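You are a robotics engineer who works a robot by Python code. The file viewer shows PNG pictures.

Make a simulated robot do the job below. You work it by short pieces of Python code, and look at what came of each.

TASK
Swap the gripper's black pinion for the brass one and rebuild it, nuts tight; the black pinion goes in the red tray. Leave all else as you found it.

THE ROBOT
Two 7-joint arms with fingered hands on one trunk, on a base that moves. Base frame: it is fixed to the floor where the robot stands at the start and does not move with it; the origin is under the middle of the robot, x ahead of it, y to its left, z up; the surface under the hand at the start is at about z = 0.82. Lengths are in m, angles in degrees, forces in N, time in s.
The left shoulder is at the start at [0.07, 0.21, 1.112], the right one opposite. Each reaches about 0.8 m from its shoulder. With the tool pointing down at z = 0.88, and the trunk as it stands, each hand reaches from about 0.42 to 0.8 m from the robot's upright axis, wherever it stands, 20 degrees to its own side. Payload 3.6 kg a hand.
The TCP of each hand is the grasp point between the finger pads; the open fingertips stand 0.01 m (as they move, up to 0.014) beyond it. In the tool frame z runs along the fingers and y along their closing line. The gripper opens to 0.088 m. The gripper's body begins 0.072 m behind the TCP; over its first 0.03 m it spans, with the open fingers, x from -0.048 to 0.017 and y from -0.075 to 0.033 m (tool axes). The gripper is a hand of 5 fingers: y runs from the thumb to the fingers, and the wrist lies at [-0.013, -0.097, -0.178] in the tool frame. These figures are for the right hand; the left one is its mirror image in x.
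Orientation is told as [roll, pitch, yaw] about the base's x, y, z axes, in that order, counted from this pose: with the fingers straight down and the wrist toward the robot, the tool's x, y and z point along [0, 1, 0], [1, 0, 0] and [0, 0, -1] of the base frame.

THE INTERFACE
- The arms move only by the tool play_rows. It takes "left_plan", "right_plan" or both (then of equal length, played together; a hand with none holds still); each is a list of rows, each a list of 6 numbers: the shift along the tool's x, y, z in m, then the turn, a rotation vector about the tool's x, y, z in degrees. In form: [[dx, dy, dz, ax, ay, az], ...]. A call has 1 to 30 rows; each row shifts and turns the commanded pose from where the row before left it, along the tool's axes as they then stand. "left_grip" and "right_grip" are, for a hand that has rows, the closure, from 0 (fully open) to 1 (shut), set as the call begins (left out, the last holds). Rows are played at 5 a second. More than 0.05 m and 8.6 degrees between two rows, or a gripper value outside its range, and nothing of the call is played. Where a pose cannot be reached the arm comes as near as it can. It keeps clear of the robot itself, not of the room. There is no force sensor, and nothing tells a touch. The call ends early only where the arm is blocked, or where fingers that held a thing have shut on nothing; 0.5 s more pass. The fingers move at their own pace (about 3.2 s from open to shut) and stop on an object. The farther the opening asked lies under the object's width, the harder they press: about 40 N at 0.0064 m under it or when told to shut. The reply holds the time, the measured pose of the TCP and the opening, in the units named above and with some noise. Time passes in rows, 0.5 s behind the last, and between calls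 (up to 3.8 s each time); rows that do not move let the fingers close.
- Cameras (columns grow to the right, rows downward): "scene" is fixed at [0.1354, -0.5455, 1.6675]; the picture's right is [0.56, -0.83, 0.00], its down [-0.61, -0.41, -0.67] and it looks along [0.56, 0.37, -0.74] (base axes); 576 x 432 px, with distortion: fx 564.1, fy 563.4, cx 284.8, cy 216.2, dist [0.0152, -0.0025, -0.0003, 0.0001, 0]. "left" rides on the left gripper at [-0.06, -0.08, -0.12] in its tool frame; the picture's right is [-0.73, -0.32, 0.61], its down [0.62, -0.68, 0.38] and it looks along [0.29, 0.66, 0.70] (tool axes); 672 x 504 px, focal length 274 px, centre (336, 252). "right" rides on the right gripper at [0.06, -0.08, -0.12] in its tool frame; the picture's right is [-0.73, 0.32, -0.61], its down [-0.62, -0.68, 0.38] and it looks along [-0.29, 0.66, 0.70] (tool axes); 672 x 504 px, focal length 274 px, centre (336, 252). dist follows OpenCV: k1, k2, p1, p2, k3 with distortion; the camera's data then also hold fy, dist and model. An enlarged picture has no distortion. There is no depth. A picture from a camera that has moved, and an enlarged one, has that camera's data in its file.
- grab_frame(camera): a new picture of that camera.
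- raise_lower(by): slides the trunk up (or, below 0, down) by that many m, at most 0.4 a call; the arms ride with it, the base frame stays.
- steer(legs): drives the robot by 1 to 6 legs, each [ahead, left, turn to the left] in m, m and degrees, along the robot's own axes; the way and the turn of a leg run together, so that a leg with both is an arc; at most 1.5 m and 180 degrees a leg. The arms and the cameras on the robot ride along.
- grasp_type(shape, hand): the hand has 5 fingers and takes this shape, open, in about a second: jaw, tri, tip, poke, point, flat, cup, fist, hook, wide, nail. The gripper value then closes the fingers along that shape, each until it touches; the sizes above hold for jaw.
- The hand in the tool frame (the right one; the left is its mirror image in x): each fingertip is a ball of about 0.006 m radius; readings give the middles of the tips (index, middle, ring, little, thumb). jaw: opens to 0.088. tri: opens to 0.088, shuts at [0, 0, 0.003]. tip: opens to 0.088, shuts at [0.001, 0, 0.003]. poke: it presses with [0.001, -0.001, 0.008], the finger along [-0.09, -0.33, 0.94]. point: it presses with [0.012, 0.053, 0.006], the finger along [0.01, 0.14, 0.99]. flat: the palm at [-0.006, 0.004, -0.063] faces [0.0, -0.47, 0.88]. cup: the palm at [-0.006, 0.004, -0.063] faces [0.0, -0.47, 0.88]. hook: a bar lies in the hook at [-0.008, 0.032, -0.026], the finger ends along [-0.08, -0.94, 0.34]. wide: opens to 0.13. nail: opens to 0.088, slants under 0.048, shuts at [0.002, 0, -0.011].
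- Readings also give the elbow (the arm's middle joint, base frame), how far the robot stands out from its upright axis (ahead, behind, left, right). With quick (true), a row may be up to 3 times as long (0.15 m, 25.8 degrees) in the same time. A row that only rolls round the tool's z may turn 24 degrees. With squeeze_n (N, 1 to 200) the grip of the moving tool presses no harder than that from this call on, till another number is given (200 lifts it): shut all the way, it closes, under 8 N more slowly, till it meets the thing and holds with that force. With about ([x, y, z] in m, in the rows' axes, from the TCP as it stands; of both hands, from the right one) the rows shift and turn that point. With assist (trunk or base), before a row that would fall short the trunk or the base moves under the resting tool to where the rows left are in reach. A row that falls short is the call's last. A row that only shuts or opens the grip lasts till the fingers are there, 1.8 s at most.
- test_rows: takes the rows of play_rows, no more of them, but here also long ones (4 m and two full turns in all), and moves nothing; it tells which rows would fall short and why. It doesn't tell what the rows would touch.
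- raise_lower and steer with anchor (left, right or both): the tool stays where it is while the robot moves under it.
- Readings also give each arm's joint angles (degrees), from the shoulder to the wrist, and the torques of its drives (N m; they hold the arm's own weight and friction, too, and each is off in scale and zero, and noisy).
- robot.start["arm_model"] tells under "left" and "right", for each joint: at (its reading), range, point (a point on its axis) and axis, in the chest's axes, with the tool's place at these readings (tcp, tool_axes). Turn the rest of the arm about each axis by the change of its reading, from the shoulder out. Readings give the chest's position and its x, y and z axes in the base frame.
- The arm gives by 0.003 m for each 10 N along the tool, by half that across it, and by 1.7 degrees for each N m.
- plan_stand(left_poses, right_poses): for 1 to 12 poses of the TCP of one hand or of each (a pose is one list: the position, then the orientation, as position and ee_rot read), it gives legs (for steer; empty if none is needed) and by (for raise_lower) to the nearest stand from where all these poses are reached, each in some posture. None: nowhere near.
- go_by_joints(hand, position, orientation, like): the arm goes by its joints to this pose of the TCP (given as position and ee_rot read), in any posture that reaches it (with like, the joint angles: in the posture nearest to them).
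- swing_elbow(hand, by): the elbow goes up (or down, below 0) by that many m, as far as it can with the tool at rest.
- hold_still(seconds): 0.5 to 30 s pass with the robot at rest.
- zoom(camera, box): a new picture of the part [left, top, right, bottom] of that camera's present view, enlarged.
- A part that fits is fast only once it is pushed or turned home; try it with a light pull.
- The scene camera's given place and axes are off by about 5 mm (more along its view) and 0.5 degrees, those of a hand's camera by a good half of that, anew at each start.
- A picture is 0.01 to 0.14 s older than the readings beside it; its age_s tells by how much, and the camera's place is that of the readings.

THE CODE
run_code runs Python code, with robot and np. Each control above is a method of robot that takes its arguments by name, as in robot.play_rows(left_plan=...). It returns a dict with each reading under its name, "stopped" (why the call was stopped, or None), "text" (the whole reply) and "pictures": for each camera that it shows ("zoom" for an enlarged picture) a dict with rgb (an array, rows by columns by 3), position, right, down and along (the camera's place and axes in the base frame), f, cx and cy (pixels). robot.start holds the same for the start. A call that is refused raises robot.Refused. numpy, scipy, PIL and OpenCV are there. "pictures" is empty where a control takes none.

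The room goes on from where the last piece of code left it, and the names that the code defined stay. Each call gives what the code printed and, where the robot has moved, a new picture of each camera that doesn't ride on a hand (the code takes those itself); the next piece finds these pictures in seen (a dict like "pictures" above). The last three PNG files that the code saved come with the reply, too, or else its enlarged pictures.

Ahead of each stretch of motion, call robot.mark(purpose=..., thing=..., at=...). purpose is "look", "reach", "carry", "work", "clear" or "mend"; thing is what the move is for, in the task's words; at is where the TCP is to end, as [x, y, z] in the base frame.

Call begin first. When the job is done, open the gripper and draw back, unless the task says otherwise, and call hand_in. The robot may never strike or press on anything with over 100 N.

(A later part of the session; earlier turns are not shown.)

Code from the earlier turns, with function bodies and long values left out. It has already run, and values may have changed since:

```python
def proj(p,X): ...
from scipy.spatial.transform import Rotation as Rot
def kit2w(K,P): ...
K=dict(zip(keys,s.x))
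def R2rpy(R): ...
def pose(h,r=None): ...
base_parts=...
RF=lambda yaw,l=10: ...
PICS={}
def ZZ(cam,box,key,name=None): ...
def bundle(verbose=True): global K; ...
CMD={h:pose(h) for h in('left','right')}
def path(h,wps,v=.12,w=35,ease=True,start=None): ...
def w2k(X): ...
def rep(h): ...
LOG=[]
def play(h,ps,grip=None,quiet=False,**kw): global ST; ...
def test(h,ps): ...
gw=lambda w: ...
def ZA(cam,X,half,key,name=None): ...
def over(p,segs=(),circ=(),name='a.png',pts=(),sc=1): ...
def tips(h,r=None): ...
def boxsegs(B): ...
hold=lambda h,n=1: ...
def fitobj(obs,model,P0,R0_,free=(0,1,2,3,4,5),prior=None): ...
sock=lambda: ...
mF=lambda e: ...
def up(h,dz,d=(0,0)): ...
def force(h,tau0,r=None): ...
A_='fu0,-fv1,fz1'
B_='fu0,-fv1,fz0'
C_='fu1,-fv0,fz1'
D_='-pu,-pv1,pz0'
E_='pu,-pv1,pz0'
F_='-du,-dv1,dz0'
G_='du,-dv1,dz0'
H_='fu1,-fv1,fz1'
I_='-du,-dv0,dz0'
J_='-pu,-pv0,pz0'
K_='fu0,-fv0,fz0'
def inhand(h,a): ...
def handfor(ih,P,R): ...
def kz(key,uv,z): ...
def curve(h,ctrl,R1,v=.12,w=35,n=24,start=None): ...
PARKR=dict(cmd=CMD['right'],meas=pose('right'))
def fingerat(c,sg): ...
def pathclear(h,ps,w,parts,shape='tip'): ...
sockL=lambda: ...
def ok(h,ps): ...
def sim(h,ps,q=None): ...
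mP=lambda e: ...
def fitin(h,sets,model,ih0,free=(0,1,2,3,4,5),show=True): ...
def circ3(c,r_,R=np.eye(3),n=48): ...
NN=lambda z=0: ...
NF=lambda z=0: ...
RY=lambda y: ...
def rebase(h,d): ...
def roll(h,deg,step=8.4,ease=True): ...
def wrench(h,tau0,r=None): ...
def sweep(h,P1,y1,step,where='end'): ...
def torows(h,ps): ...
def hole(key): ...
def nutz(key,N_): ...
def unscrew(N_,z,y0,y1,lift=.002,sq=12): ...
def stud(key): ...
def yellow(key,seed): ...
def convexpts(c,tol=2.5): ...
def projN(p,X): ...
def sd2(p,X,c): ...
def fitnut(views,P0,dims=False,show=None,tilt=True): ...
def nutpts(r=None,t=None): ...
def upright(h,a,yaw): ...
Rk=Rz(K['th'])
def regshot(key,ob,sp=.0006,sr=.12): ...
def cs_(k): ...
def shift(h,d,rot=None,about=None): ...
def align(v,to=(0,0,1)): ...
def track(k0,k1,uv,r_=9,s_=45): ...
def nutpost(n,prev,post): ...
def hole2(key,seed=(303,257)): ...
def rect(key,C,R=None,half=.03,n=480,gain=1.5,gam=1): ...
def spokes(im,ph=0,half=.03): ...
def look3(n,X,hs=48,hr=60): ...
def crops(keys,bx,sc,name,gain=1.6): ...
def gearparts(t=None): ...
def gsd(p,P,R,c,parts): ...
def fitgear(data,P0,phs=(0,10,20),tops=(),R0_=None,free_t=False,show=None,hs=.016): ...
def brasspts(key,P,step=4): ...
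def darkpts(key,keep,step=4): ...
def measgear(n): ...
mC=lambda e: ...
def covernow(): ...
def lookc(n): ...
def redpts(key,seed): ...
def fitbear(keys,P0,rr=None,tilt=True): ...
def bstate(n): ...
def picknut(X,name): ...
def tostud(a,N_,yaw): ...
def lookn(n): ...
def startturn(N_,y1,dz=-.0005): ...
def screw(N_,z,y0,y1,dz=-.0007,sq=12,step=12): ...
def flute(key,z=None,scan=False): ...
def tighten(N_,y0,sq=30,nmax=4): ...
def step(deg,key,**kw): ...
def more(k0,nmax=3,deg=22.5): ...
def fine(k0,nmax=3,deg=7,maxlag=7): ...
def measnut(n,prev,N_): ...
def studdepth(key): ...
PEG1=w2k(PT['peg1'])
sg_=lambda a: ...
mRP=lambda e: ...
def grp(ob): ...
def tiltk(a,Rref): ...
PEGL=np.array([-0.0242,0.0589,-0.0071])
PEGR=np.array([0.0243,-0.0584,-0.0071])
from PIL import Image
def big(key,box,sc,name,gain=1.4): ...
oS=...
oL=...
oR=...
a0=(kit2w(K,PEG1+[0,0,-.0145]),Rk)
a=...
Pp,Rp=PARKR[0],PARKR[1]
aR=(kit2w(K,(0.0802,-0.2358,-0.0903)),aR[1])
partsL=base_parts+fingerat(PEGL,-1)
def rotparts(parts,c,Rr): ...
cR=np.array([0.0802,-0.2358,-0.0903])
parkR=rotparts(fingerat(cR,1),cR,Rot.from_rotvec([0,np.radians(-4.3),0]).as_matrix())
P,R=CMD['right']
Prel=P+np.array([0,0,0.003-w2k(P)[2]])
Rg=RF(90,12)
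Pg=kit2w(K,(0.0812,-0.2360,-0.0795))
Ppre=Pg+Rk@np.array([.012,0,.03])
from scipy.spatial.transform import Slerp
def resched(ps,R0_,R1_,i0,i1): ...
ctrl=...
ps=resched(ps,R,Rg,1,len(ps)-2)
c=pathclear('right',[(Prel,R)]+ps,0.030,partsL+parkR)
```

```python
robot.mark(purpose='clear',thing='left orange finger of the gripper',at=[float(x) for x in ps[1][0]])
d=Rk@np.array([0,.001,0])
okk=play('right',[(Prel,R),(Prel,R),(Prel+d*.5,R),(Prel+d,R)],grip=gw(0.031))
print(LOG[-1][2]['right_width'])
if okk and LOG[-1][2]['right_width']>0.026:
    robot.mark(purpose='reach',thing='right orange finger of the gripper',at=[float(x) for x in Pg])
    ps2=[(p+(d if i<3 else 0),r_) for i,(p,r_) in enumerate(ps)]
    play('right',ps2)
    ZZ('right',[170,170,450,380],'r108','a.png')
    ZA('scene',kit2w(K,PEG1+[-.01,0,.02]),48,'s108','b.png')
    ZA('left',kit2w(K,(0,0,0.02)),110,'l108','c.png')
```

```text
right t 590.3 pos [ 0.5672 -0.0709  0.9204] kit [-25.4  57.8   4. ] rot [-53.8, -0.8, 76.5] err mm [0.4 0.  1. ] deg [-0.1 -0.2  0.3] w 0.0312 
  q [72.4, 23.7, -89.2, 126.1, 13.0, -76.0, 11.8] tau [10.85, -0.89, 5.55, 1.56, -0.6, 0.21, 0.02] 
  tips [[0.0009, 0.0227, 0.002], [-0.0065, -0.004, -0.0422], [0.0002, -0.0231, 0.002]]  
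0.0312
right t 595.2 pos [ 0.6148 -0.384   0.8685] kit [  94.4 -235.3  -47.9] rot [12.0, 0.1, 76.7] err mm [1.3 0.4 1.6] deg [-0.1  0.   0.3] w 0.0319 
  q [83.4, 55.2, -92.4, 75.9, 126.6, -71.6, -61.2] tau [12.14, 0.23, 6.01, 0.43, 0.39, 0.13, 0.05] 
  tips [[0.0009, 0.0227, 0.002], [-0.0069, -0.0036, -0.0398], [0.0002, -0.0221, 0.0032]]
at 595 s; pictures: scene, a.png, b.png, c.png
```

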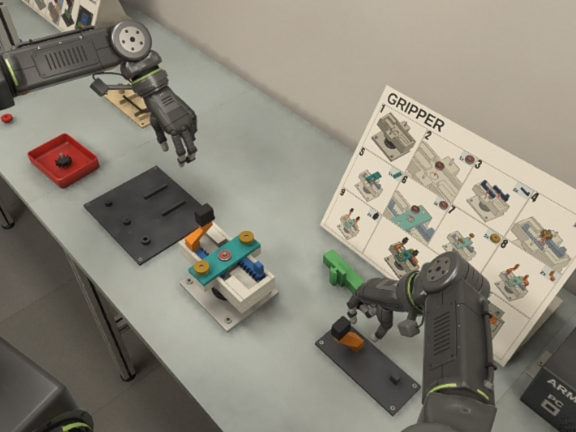

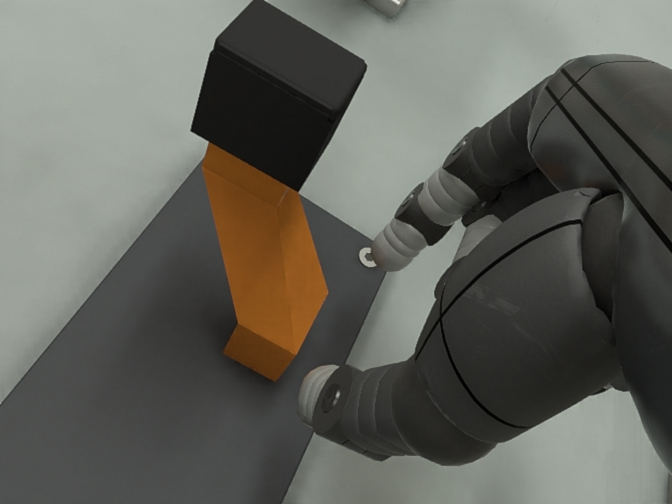

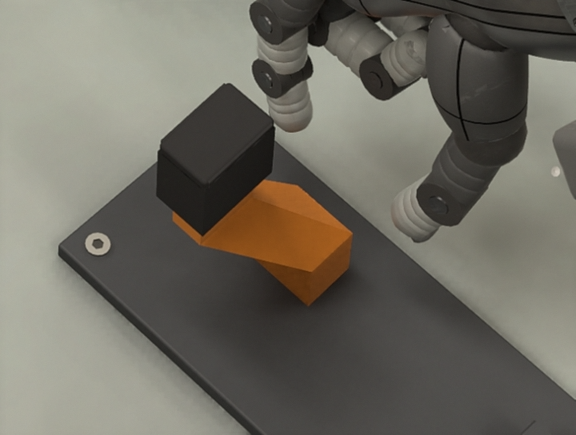

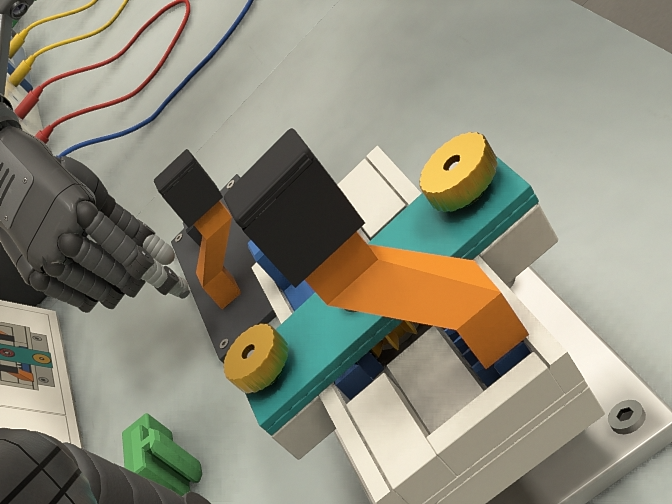

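```python
oR=[('r108',F_,191,130),('r108',G_,298,193),('r108',D_,202,169),('r108',E_,280,213),('r108',A_,237,323),('r108',B_,223,353),('r108',H_,295,355),('r108','fu1,-fv1,fz0',275,382),('r108',C_,329,293)]
oS=[('s108',F_,203,236),('s108',G_,272,172),('s108',D_,200,245),('s108',A_,311,272),('s108',H_,353,233),('s108',C_,298,185),('s108',B_,309,305),('s108','fu1,-fv1,fz0',350,267),('s108',I_,158,197)]
for nm,o in [('R',oR),('S+R',oS+oR)]:
    a=fitobj(grp(o),mF,*aR); print(nm,tiltk(a,Rk))
aR2=a
T=tips('right'); print(np.round([w2k(t)*1000 for t in T],1))
print([np.round(proj(cs_('s108'),t)) for t in T])
ZA('scene',kit2w(K,(0.012,-0.035,0.0)),48,'s109','b.png')
```

```text
shift mm [-1.1 -0.6 -1. ] rot [ 1.8  0.4 -0.9] sd [0.3 0.5 1. ] [0.7 0.5 0.7] rms 1.5
R (array([  79.06, -236.45,  -91.28]), array([ 1.29, -3.73, -0.39]))
shift mm [-0.5 -0.6 -0.3] rot [ 1.4 -0.2 -0.9] sd [0.2 0.2 0.3] [0.4 0.3 0.4] rms 2.3
S+R (array([  79.71, -236.41,  -90.64]), array([ 0.81, -4.38, -0.4 ]))
[[  93.  -212.7  -49.7]
 [ 109.4 -238.8  -10.4]
 [ 124.6 -241.2   -5.9]
 [ 134.7 -242.3   -3.5]
 [  93.6 -257.5  -50.9]]
[array([284., 103.]), array([413.,  49.]), array([459.,  12.]), array([488., -12.]), array([409., 210.])]
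at 595 s; pictures: b.png
```

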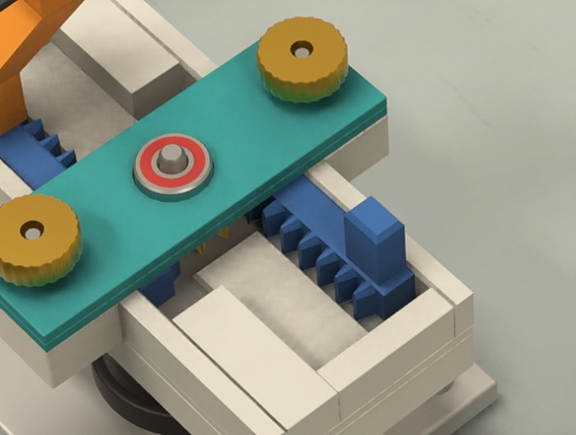

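```python
Pg=kit2w(K,(0.0805,-0.2361,-0.0797))
ps=path('right',[(Pg,Rg)],v=0.04)
c=pathclear('right',ps,0.032,parkR)
play('right',ps)
ZZ('right',[200,190,420,355],'r110','a.png')
ZA('scene',kit2w(K,PEG1+[-.01,0,.02]),48,'s110','b.png')
ZA('left',kit2w(K,PEG1+[-.0,0,.02]),56,'l110','c.png')
```

```text
min clear mm [ 3.  1. 10. 10.] rows [5 5 5 5] 6
right t 597.0 pos [ 0.6012 -0.3827  0.8359] kit [  80.9 -237.3  -80.5] rot [11.9, 0.2, 76.6] err mm [ 0.1 -1.2 -0.8] deg [-0.2 -0.1  0.2] w 0.0319 
  q [79.5, 56.6, -92.5, 78.9, 125.4, -67.5, -62.0] tau [11.01, 1.69, 5.82, 0.56, 0.43, 0.14, -0.02] 
  tips [[0.0009, 0.0227, 0.002], [-0.0069, -0.0036, -0.0398], [0.0002, -0.0221, 0.0032]]
at 597 s; pictures: scene, a.png, b.png, c.png
```

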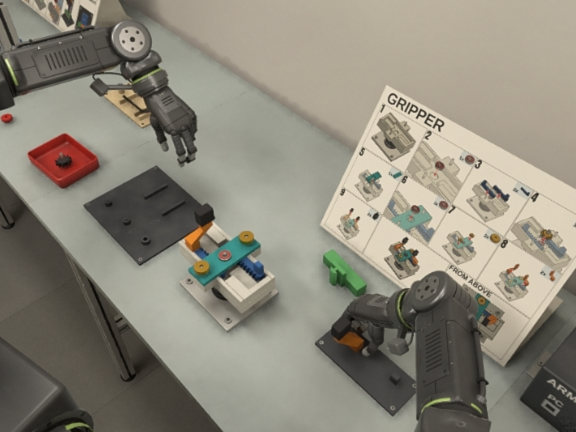

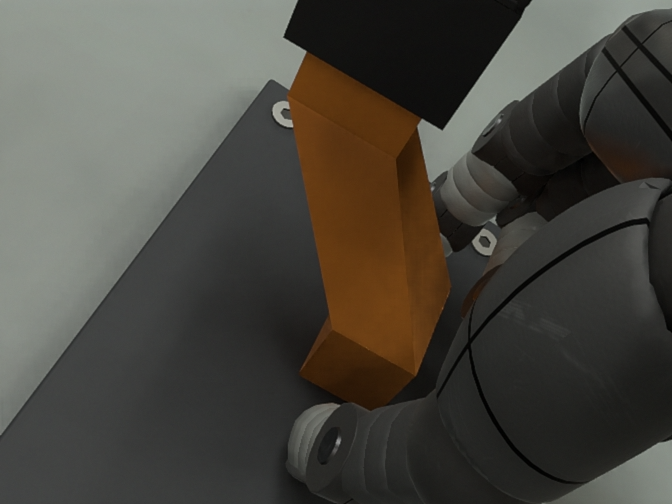

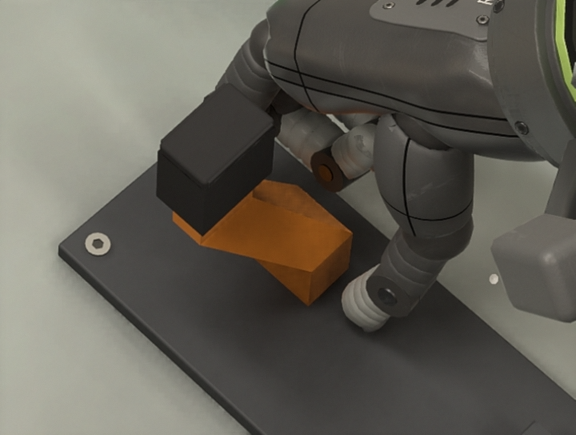

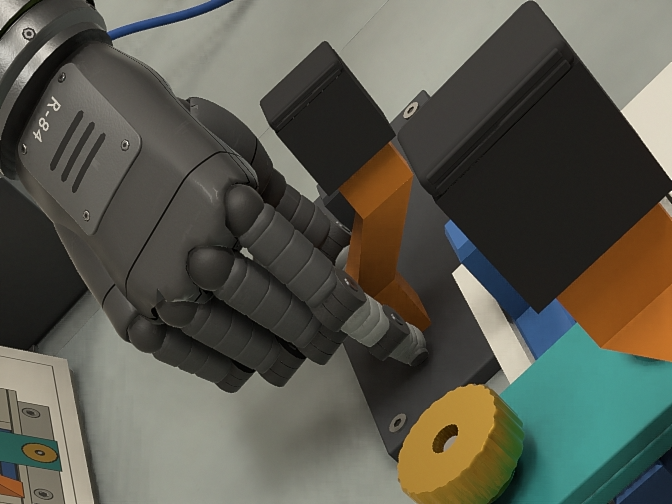

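```python
P,R=CMD['right']
d=Rk@np.array([0,.0005,0.0003])
okk=play('right',[(P+d,R)]*4,grip=1.0,squeeze_n=18)
ZZ('right',[200,190,420,355],'r111','c.png')
w=LOG[-1][2]['right_width']
if okk and 0.012<w<0.022:
    robot.mark(purpose='carry',thing='right orange finger of the gripper',at=[float(x) for x in kit2w(K,(0.0255,-0.059,0.003))])
    P,R=CMD['right']
    play('right',path('right',[(P+np.array([0,0,0.023]),R)],v=0.03))
    ZZ('right',[200,190,420,355],'r112','a.png')
    ZA('scene',kit2w(K,PEG1+[-.01,0,.04]),48,'s112','b.png')
```

```text
right t 598.8 pos [ 0.6014 -0.3813  0.8362] kit [  80.7 -235.9  -80.2] rot [12.0, 0.2, 76.6] err mm [ 0.2 -0.3 -0.8] deg [-0.2  0.   0.2] w 0.0145 
  q [79.5, 56.6, -92.5, 79.2, 125.3, -67.4, -61.8] tau [11.62, 1.44, 5.97, 0.2, 0.42, 0.08, 0.0] 
  tips [[0.0005, 0.012, 0.0033], [-0.007, -0.0028, -0.0468], [0.0002, -0.0144, 0.002]]  
right t 600.4 pos [ 0.6016 -0.3811  0.8601] kit [  80.9 -235.6  -56.3] rot [11.9, 0.2, 76.6] err mm [ 0.4 -0.1  0.1] deg [-0.2 -0.1  0.2] w 0.0146 
  q [81.6, 57.5, -91.3, 80.5, 125.1, -69.7, -59.5] tau [11.89, 1.06, 6.21, 0.83, 0.46, 0.04, 0.05] 
  tips [[0.0005, 0.012, 0.0033], [-0.0075, -0.0021, -0.0488], [0.0002, -0.0144, 0.002]]
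at 600 s; pictures: scene, c.png, a.png, b.png
```

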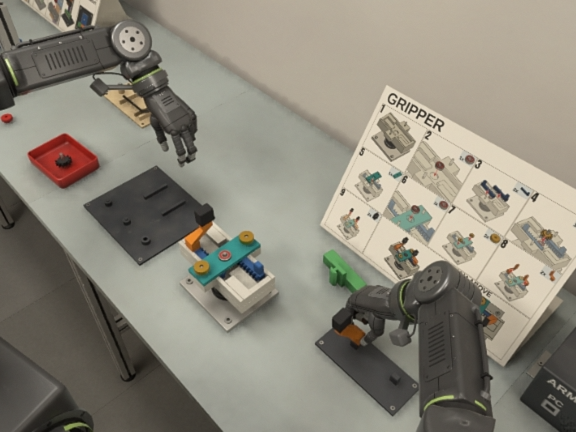

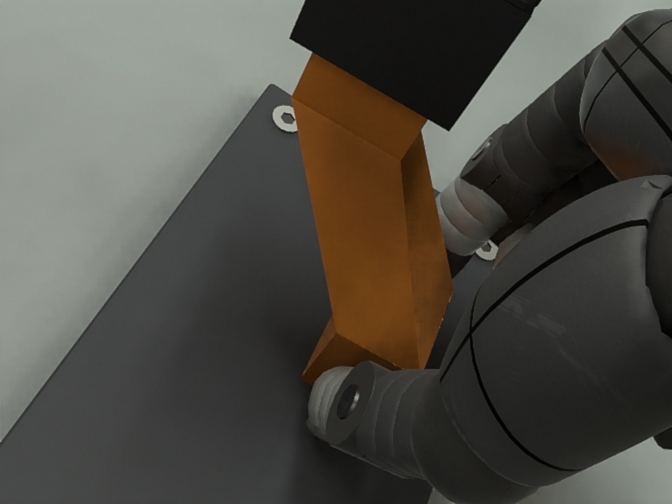

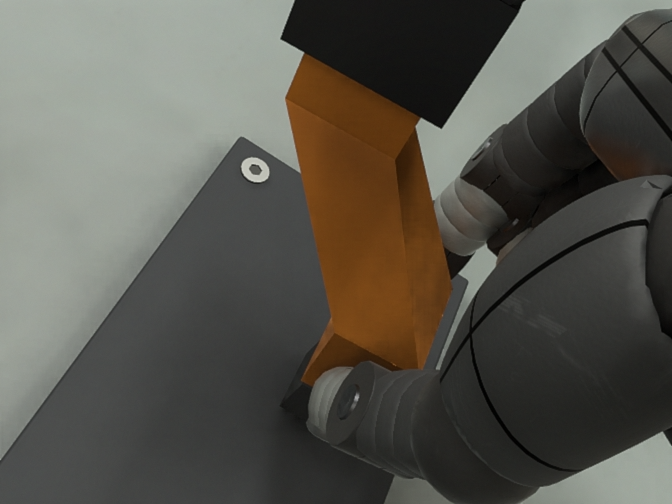

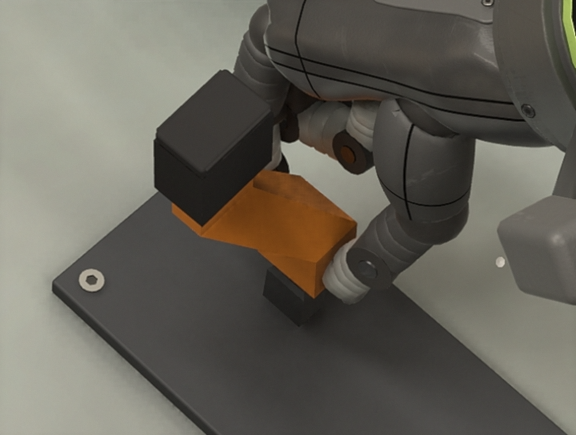

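```python
oR=[('r112',F_,281,39),('r112',G_,441,128),('r112',D_,286,98),('r112',E_,395,160),('r112',A_,334,333),('r112',B_,302,380),('r112',C_,451,287)]
oS=[('s112',F_,202,227),('s112',G_,271,162),('s112',D_,200,236),('s112',A_,316,263),('s112',H_,357,224),('s112',C_,301,176),('s112',B_,314,298),('s112',I_,155,188),('s112',J_,172,213)]
a0=(aR[0]+[0,0,.024],aR[1])
for nm,o in [('R',oR),('S+R',oS+oR)]:
    a=fitobj(grp(o),mF,*a0); print(nm,tiltk(a,Rk))
IH5=inhand('right',a); print(IH5)
big('s109',[320,180,440,330],7,'a.png',1.8)
```

```text
shift mm [-0.2 -0.6  1.1] rot [ 0.4 -0.7  0.6] sd [0.3 0.4 0.6] [0.6 0.3 0.6] rms 0.8
R (array([  80.02, -236.36,  -65.18]), array([-0.07, -4.88,  1.1 ]))
shift mm [-0.1 -0.8  0.8] rot [ 0.1 -1.   0.3] sd [0.2 0.2 0.2] [0.3 0.2 0.4] rms 1.3
S+R (array([  80.07, -236.57,  -65.46]), array([-0.44, -5.14,  0.86]))
(array([-0.0011, -0.0009,  0.0092]), array([[-0.956 ,  0.0102,  0.2931],
       [ 0.0118,  0.9999,  0.0038],
       [-0.2931,  0.0071, -0.9561]]))
at 600 s; pictures: a.png
```

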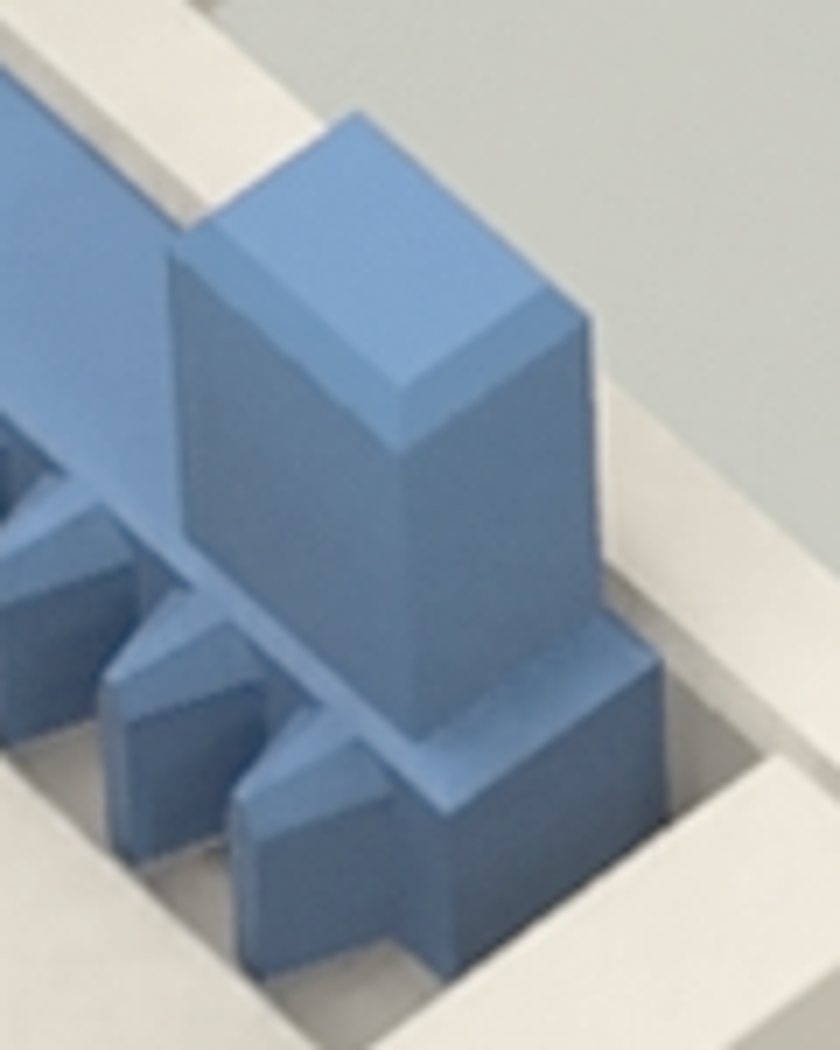

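```python
regshot('s109',[('0,0,hs',172,153),('n,0,hn',302,49),('-n,0,hn',32,231),('hu,-hv,hz',473,294)])
pS=[('s109',(-1,1,1),344,215.4),('s109',(-1,-1,1),377.4,245),('s109',(1,-1,1),404.6,225.1),('s109',(-1,1,0),346.3,256.4),('s109',(-1,-1,0),379.4,286.4),('s109',(1,-1,0),406.3,266.4)]
b=fitobj(grp(pS),mRP,kit2w(K,PEGR),Rk,free=(0,1)); print('peg',tiltk(b,Rk))
PEGR2=w2k(b[0])
Ph,Rh=handfor(IH5,kit2w(K,PEGR2+[0,0,0.0255]),Rk)
print(np.round(w2k(Ph)*1000,1),np.round(R2rpy(Rh),1))
P0,R0c=CMD['right']
ctrl=[P0+Rk@np.array([0,0.0,.06]),Ph+Rk@np.array([.02,-.09,.035]),Ph+Rk@np.array([0,-.005,.028]),Ph]
ps=curve('right',ctrl,Rh,v=0.13,w=25)
c=pathclear('right',ps,0.016,partsL)
print([tuple(np.round(w2k(P+R@IH5[0])*1000).astype(int).tolist()) for P,R in ps])
if ok('right',ps) and c.min()>0.008 and np.linalg.norm(PEGR2-PEGR)<0.003:
    play('right',ps)
    ZZ('right',[200,190,420,355],'r113','a.png')
    ZA('scene',kit2w(K,(0.012,-0.04,0.035)),56,'s113','b.png')
    ZA('left',kit2w(K,(0.02,-0.05,0.03)),70,'l113','c.png')
```

```text
s109 shot [ 0. -0.  0.] [ 0.01  0.   -0.01] res [-0.1  0.4 -0.3  0.2  0.1 -0.3  0.3 -0.2]
shift mm [0.2 0.  0. ] rot [0. 0. 0.] sd [0.2 0.2 0. ] [0. 0. 0.] rms 1.3
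peg (array([ 24.49, -58.38,  -7.1 ]), array([0., 0., 0.]))
[ 26.1 -57.5  27.5] [17.  -0.2 75.7]
min clear mm [26. 19. 50. 16. 40. 72. 46. 64. 61.] rows [10 10 10 10  0 10 10 10 10] 11
[(79, -235, -54), (76, -226, -32), (71, -212, -13), (65, -195, 3), (58, -175, 15), (51, -155, 25), (44, -133, 32), (38, -110, 36), (31, -87, 36), (26, -65, 28), (24, -58, 18)]
right t 603.0 pos [ 0.5894 -0.1935  0.9421] kit [ 24.9 -56.1  25.7] rot [17.0, -0.3, 75.8] err mm [-0.8  1.6 -1.8] deg [ 0.1 -0.1  0.1] w 0.0145 
  q [92.0, 40.6, -92.6, 90.3, 123.9, -62.6, -29.0] tau [12.88, -0.84, 6.49, -0.29, 0.37, 0.42, -0.05] 
  tips [[0.0005, 0.012, 0.0033], [-0.0075, -0.0021, -0.0488], [0.0002, -0.0144, 0.002]]
at 603 s; pictures: scene, a.png, b.png, c.png
```

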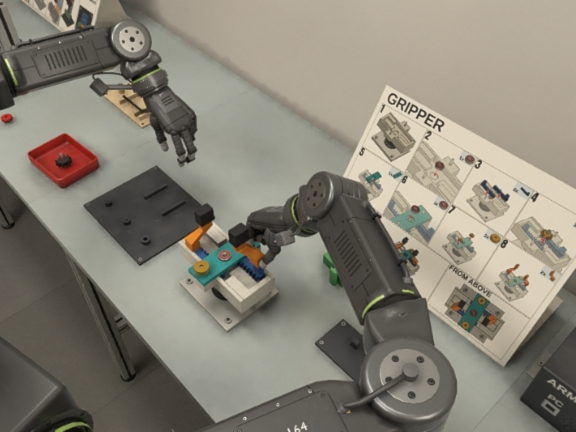

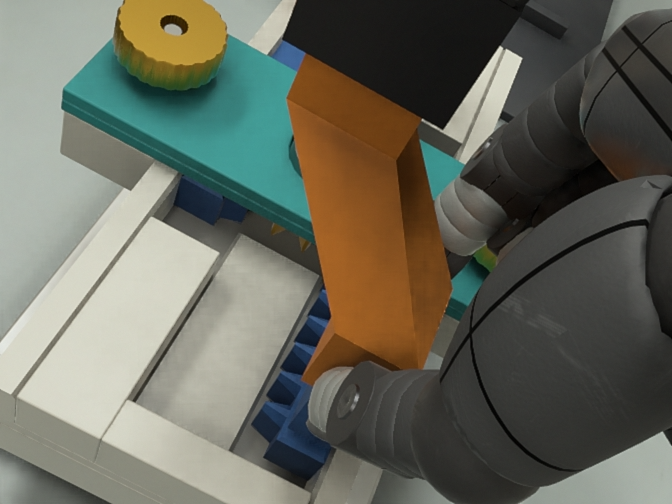

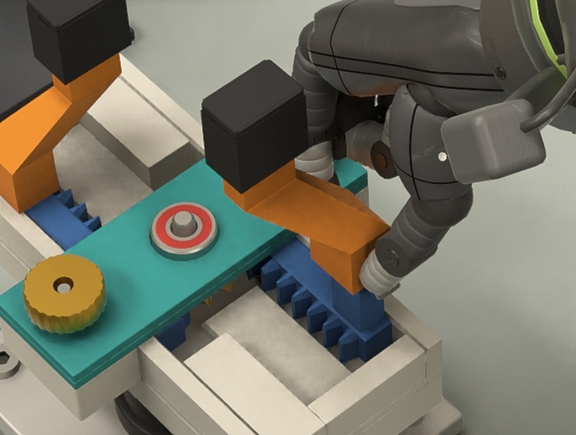

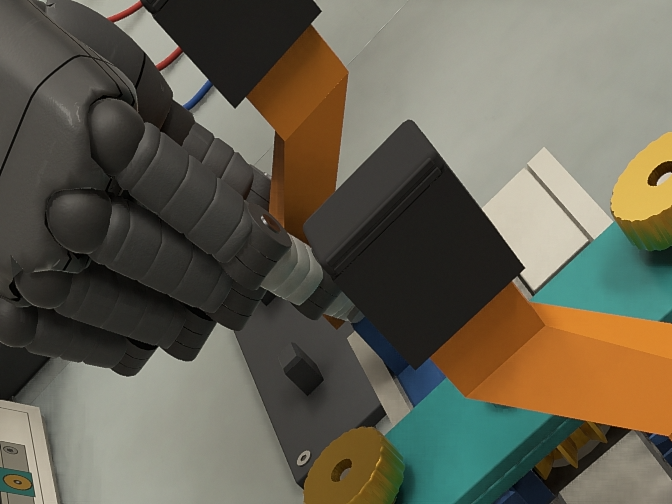

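```python
big('s113',[190,130,410,380],4,'b.png',1.6)
regshot('r113',[('-n,0,hn',174,26),('hu,hv,hz',522,58)])
regshot('s113',[('0,0,hs',183,217),('-n,0,hn',63,285),('hu,-hv,hz',442,339)])
regshot('l113',[('n,0,hn',342,470),('-hu,-hv,hz',544,147)])
oR=[('r113',F_,283,38),('r113',G_,443,127),('r113',D_,288,97),('r113',E_,396,159),('r113',A_,334,333),('r113',B_,302,380),('r113',C_,451,287)]
oS=[('s113',F_,244,195),('s113',G_,309,150),('s113',D_,247,212),('s113',A_,351,254),('s113',H_,390,225),('s113',B_,353,295),('s113',I_,206,163),('s113',J_,224,193)]
oL=[('l113','du,-dv0,dz0',235,108),('l113',I_,321,12),('l113','pu,-pv0,pz0',285,142),('l113',J_,348,72)]
a0=(kit2w(K,PEGR2+[0,0,.024]),Rk)
for nm,o in [('R',oR),('S+R',oS+oR),('S+L',oS+oL),('all',oS+oR+oL)]:
    a=fitobj(grp(o),mF,*a0); print(nm,tiltk(a,Rk))
```

```text
r113 shot [0.4 0.4 0.4] [-0.08  0.04  0.01] res [ 0.9  0.2 -0.8  0.3]
s113 shot [0.  0.  0.1] [-0.01  0.01 -0.01] res [ 0.2  1.1  0.3 -0.6 -0.4 -0.5]
l113 shot [-0.2  0.1 -0.2] [ 0.03 -0.02 -0.01] res [-0.5  0.6  0.3 -0.6]
shift mm [-0.9  1.4  0.7] rot [-0.   0.5  0.1] sd [0.2 0.4 0.6] [0.6 0.3 0.6] rms 1.0
R (array([ 23.55, -57.02,  17.6 ]), array([-0.05,  0.47,  0.1 ]))
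shift mm [-1.   1.3  0.8] rot [0.  0.5 0.5] sd [0.2 0.3 0.3] [0.4 0.3 0.5] rms 1.1
S+R (array([ 23.51, -57.09,  17.73]), array([0.01, 0.53, 0.55]))
shift mm [-0.2  2.2 -0.5] rot [0.3 0.3 0.7] sd [0.3 0.5 0.2] [0.6 0.4 0.6] rms 0.7
S+L (array([ 24.28, -56.21,  16.38]), array([0.3 , 0.32, 0.66]))
shift mm [-0.7  1.6 -0. ] rot [-0.4  0.4  0. ] sd [0.2 0.3 0.2] [0.3 0.2 0.4] rms 1.4
all (array([ 23.79, -56.76,  16.85]), array([-0.39,  0.37,  0.05]))
at 603 s; pictures: b.png
```

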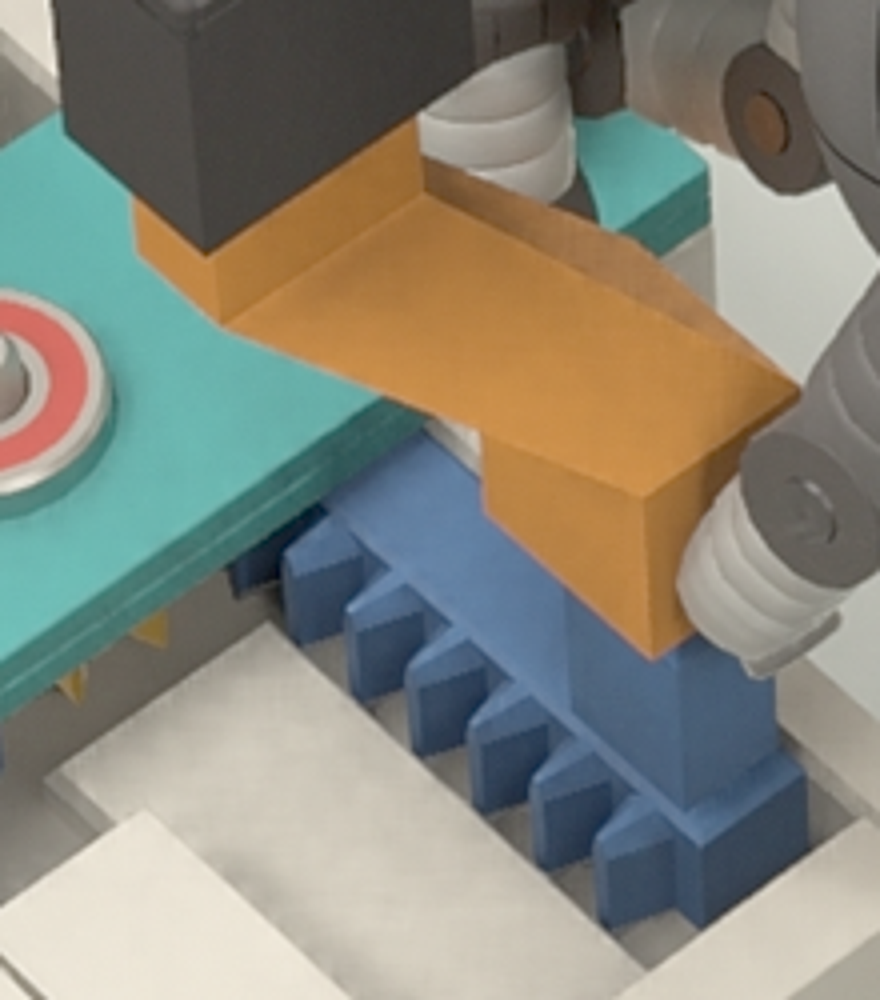

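```python
IH6=inhand('right',a)
tau0=np.array(LOG[-1][2]['right_joint torques'])
P,R=CMD['right']
ps=[(P+Rk@np.array([.0001,-.0006,-.003]),R),(P+Rk@np.array([.0001,-.0006,-.0048]),R)]
play('right',ps)
Pm,Rm=pose('right'); s=w2k(Pm+Rm@IH6[0]); print('socket',np.round(s*1000,2),'off',np.round((s-PEGR2)*1000,2))
ZA('scene',kit2w(K,(0.012,-0.04,0.025)),48,'s114','b.png')
print(force('right',tau0))
```

```text
right t 604.0 pos [ 0.5895 -0.1948  0.9391] kit [ 25.4 -57.4  22.7] rot [17.0, -0.3, 75.8] err mm [-0.7  0.9  0. ] deg [ 0.1 -0.1  0.1] w 0.0145 
  q [91.5, 40.6, -92.6, 90.1, 123.7, -62.4, -29.5] tau [12.7, 0.28, 6.3, -0.28, 0.38, 0.32, -0.04] 
  tips [[0.0005, 0.012, 0.0033], [-0.0075, -0.0021, -0.0488], [0.0002, -0.0144, 0.002]]  
socket [ 24.2  -58.    13.85] off [-0.29  0.39 20.95]
[-0.0701 -1.0037  0.2324]
at 604 s; pictures: scene, b.png
```

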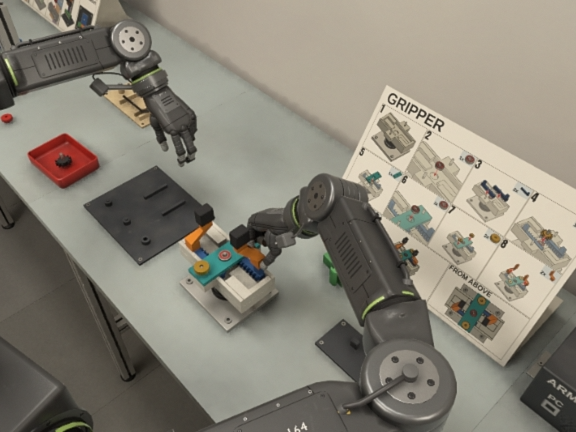

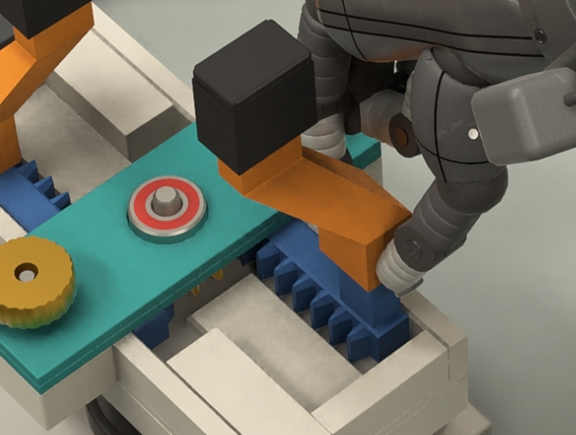

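```python
P,R=CMD['right']
c=pathclear('right',[(P+np.array([0,0,-.022]),R)],0.016,partsL)
robot.mark(purpose='work',thing='right orange finger of the gripper',at=[float(x) for x in P+np.array([0,0,-.021])])
ps=[(P+Rk@np.array([0,0.0002,-z]),R) for z in (.0015,.004,.007,.010)]
play('right',ps)
Pm,Rm=pose('right'); F=force('right',tau0); print(F, np.round(w2k(Pm+Rm@IH6[0])*1000,2))
ZZ('right',[200,190,420,355],'r115','c.png')
mv=[np.linalg.norm(track('r113','r115',uv,9,25)-np.array(uv)) for uv in [(396,159),(334,333)]]; print(mv)
if abs(F[2])<2.5 and Pm[2]-CMD['right'][0][2]<0.0018 and max(mv)<6:
    ps=[(P+Rk@np.array([0,0.0002,-z]),R) for z in (.013,.016,.019,.021)]
    play('right',ps)
    Pm,Rm=pose('right'); F=force('right',tau0); print(F, np.round(w2k(Pm+Rm@IH6[0])*1000,2))
ZZ('right',[200,190,420,355],'r116','a.png')
ZA('scene',kit2w(K,(0.012,-0.04,0.025)),48,'s116','b.png')
```

```text
min clear mm [-1.  9. 50.  8. 85. 73. 53. 65. 62.] rows [0 0 0 0 0 0 0 0 0] 1
right t 605.2 pos [ 0.5891 -0.1949  0.9291] kit [ 25.  -57.6  12.7] rot [17.1, -0.3, 75.8] err mm [-1.1  0.6  0. ] deg [0.1 0.  0.1] w 0.0145 
  q [90.3, 40.6, -92.8, 90.0, 123.1, -61.7, -30.1] tau [12.81, 0.2, 6.43, -0.34, 0.33, 0.39, -0.04] 
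  tips [[0.0005, 0.012, 0.0033], [-0.0075, -0.0021, -0.0488], [0.0002, -0.0144, 0.002]]  
[ 0.2803 -0.8027  0.2916] [ 23.82 -58.19   3.85]
[np.float64(1.7479036968022381), np.float64(0.4932113466081298)]
right t 606.4 pos [ 0.5902 -0.1939  0.9192] kit [ 25.8 -56.3   2.8] rot [17.1, -0.4, 75.8] err mm [-0.   1.6  1.1] deg [0.2 0.  0.1] w 0.0146 
  q [89.0, 40.4, -92.8, 89.5, 122.6, -61.0, -30.9] tau [11.56, -0.14, 5.1, -0.56, -0.21, 0.5, -0.09] 
  tips [[0.0015, 0.0125, 0.003], [-0.0075, -0.0021, -0.0488], [0.001, -0.0136, 0.0017]]  
[ 1.4414  0.2917 -3.898 ] [ 24.65 -56.94  -6.05]
at 606 s; pictures: scene, c.png, a.png, b.png
```

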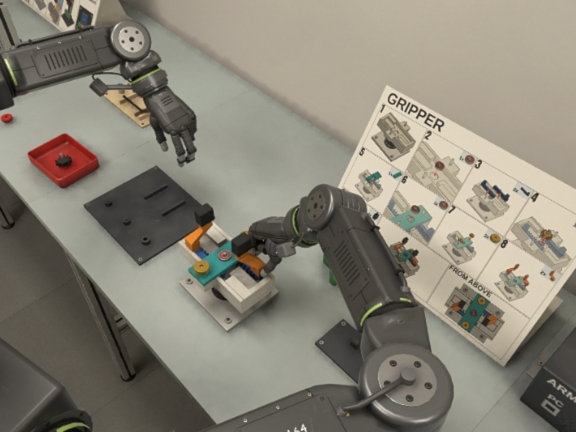

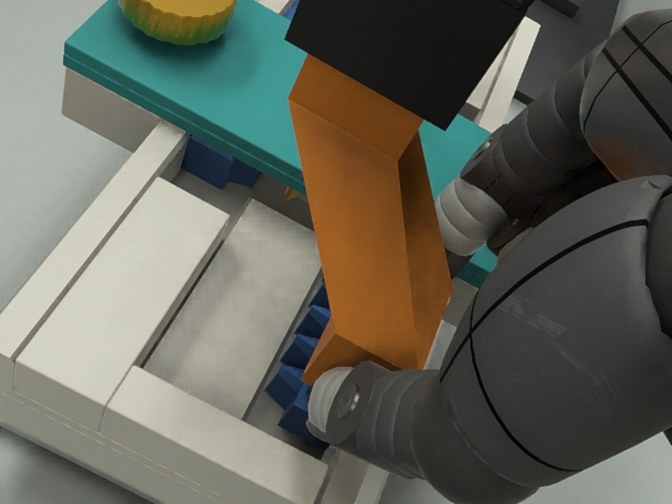

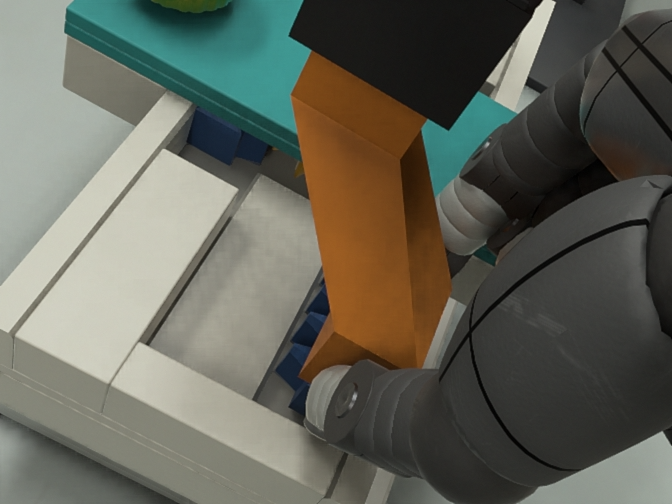

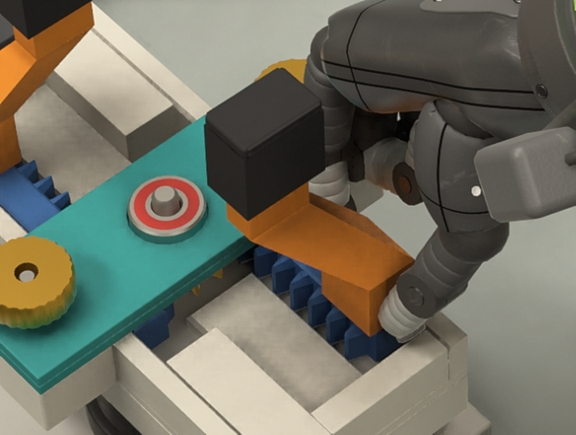

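```python
big('s116',[290,220,470,380],6,'b.png',1.6)
regshot('s116',[('0,0,hs',165,194),('-n,0,hn',27,271),('hu,-hv,hz',467,335)])
oS=[('s116',F_,249,221),('s116',G_,324,169),('s116',D_,253,240),('s116',A_,370,288),('s116',H_,415,256),('s116',B_,372,336),('s116',I_,208,184),('s116',J_,228,218),('s116',K_,324,294)]
oR=[('r116',F_,289,35),('r116',G_,450,129),('r116',D_,291,95),('r116',E_,400,158),('r116',A_,332,330),('r116',B_,299,376),('r116',C_,451,287)]
regshot('r116',[('-hu,-hv,hz',-10,318)]) if False else None
ZA('left',kit2w(K,(0.01,-0.0,0.03)),80,'l116','c.png')
a0=(kit2w(K,PEGR2),Rk)
for nm,o in [('R',oR),('S+R',oS+oR)]:
    a=fitobj(grp(o),mF,*a0); print(nm,tiltk(a,Rk))
a=fitobj(grp(oS),mF,*a0,free=(2,3,4,5)); print('S only, on peg axis',tiltk(a,Rk))
for uv in [(262,252),(281,268),(165,194),(30,175)]: print(uv,track('s114','s116',uv,7,12)-np.array(uv))
```

```text
s116 shot [ 0.  0. -0.] [-0.01  0.01 -0.03] res [ 0.9  0.1 -1.   0.4  0.1 -0.5]
shift mm [-1.3  1.   1.1] rot [ 1.   2.  -0.1] sd [0.2 0.4 0.6] [0.5 0.3 0.6] rms 1.0
R (array([ 23.15, -57.41,  -6.01]), array([ 1.02,  1.99, -0.1 ]))
shift mm [-1.1 -0.1  2.4] rot [0.7 1.9 0.6] sd [0.2 0.2 0.3] [0.3 0.2 0.4] rms 1.6
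S+R (array([ 23.35, -58.53,  -4.75]), array([0.71, 1.87, 0.64]))
shift mm [0.  0.  1.3] rot [-0.2  1.4  0.9] sd [0.  0.  0.4] [0.5 0.3 0.6] rms 0.8
S only, on peg axis (array([ 24.49, -58.38,  -5.78]), array([-0.21,  1.4 ,  0.93]))
weak match s116 (262, 252) 0.72136855
(262, 252) [-4.8722  1.4139]
(281, 268) [-2.1992 -3.1911]
(165, 194) [-1.0841 -0.7385]
(30, 175) [-0.1359 -0.0712]
at 606 s; pictures: b.png, c.png
```

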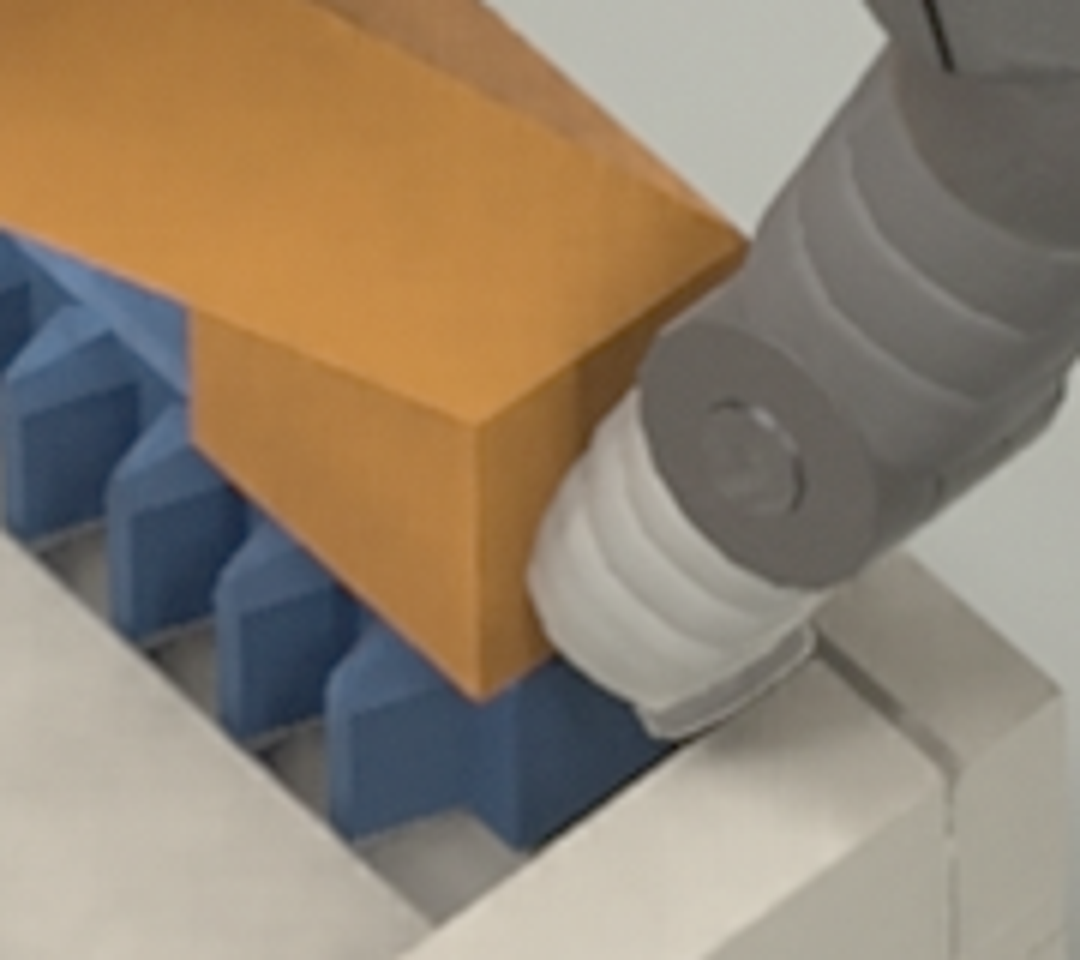

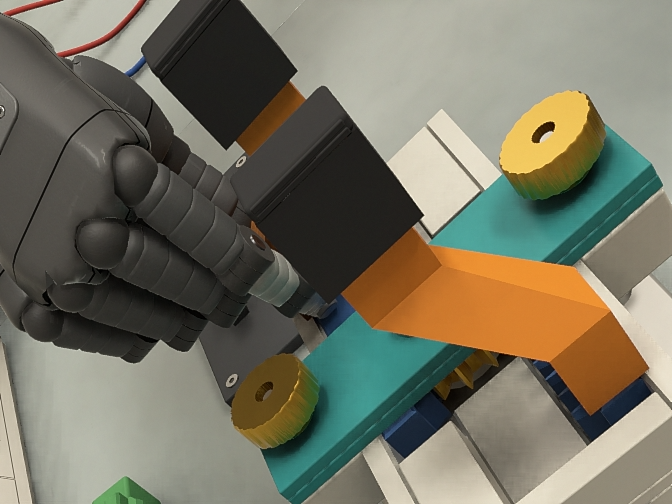

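```python
P,R=CMD['right']
ps=[(P+Rk@np.array([-.0003,-.0004,-z]),R) for z in (.0003,.001,.002,.003,.004)]
play('right',ps,grip=1.0,squeeze_n=28)
Pm,Rm=pose('right'); F=force('right',tau0); print(F, np.round(w2k(Pm+Rm@IH6[0])*1000,2))
ZZ('right',[200,190,420,355],'r117','a.png')
ZA('scene',kit2w(K,(0.012,-0.04,0.025)),48,'s117','b.png')
ZA('left',kit2w(K,(0.01,-0.0,0.03)),80,'l117','c.png')
def retrack(o,k0,k1,r=7,s=14): return [(k1,l,*track(k0,k1,(int(round(u)),int(round(v))),r,s)) for k,l,u,v in o]
oS7=retrack(oS,'s116','s117')
print([np.round(np.array(b[2:])-a_[2:],1) for a_,b in zip(oS,oS7)])
a=fitobj(grp(oS7),mF,*a0,free=(2,3,4,5)); print('S only, on peg axis',tiltk(a,Rk))
```

```text
right t 607.6 pos [ 0.5897 -0.1939  0.9188] kit [ 25.3 -56.5   2.4] rot [17.0, -0.6, 75.7] err mm [-0.1  2.   4.7] deg [ 0.4 -0.1 -0. ] w 0.0136 
  q [88.8, 40.5, -92.7, 89.6, 122.5, -60.9, -31.0] tau [8.29, 0.62, 2.91, -0.42, -0.9, -0.07, -0.24] 
  tips [[-0.0003, 0.0121, 0.0039], [-0.0075, -0.0021, -0.0488], [0.001, -0.0136, 0.0017]]  
[ 0.9978 -1.2456 -9.8421] [ 24.18 -57.03  -6.45]
[array([-4.7,  5.1]), array([-4.7,  4.1]), array([-4.,  4.]), array([-2.1,  1.9]), array([-2.8,  0.6]), array([-0.7,  0.8]), array([-6.1, -7.3]), array([-3.9,  4.1]), array([-0.5,  1.3])]
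shift mm [0.  0.  0.9] rot [-0.4  0.2 -0.7] sd [0.  0.  0.4] [0.5 0.3 0.6] rms 2.7
S only, on peg axis (array([ 24.49, -58.38,  -6.18]), array([-0.43,  0.24, -0.68]))
at 608 s; pictures: scene, a.png, b.png, c.png
```

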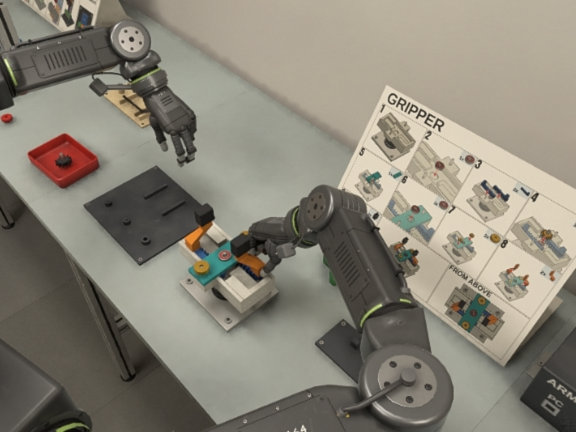

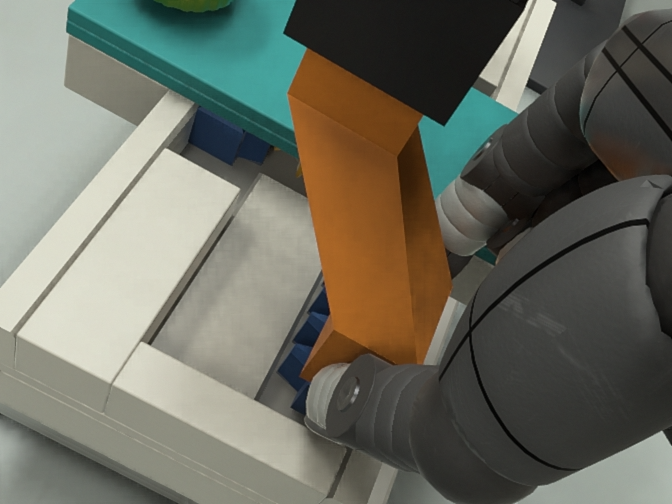

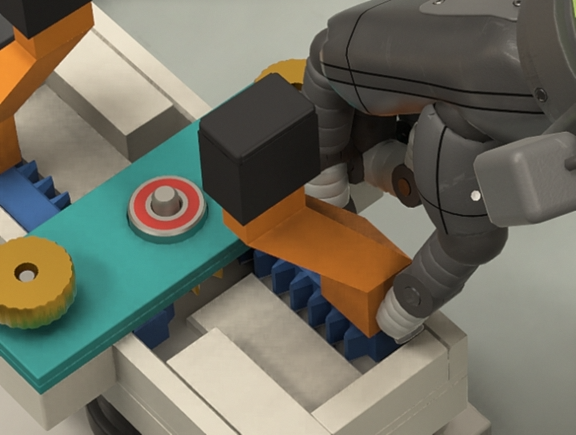

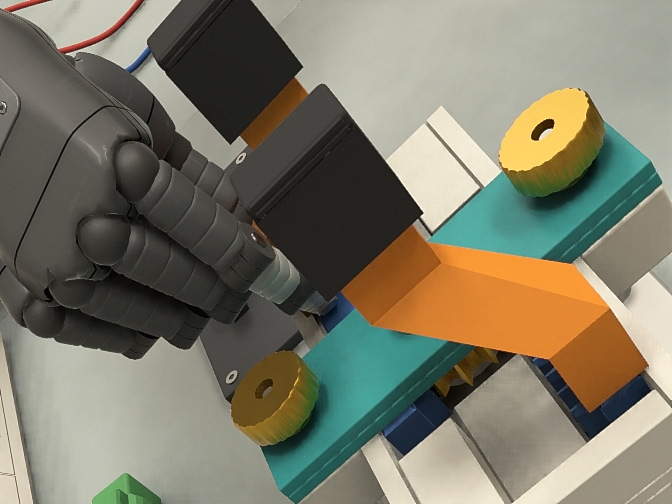

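```python
XB=kit2w(K,(K['fu0'],-K['fv1'],K['fz0']))
for k in ['s2','zs1','zs2','zs4','zs6','s3p','s3h','s6','s7']:
    print(k,np.round(proj(PICS[k],XB)),round(PICS[k]['f']))
import cv2
def around(k,X,half_mm,px=540,gain=1.7):
    p=PICS[k]; uv=proj(p,X); s=p['f']/np.dot(X-np.array(p['position']),p['along'])*half_mm/1000
    M=np.array([[px/2/s,0,px/2-uv[0]*px/2/s],[0,px/2/s,px/2-uv[1]*px/2/s]])
    im=cv2.warpAffine(np.asarray(p['rgb']).astype(np.uint8),M,(px,px),flags=cv2.INTER_CUBIC)
    return (255*(im/255.)**(1/gain)).astype(np.uint8)
XB2=kit2w(K,(K['fu0'],-K['fv1']-.0025,K['fz0']))
Image.fromarray(np.hstack([around('zs1',XB,25),around('s117',XB2,25)])).save('a.png')
Image.fromarray(np.hstack([around('s6',XB,25),around('s7',XB,25)])).save('b.png')
```

```text
s2 [426. 162.] 2582
zs1 [481. 454.] 3388
zs2 [456. 244.] 3385
zs4 [741. 477.] 2326
zs6 [-209. -164.] 2341
s3p [-216. -165.] 2711
s3h [-29. 364.] 3385
s6 [270. 322.] 3385
s7 [270. 322.] 3385
at 608 s; pictures: a.png, b.png
```

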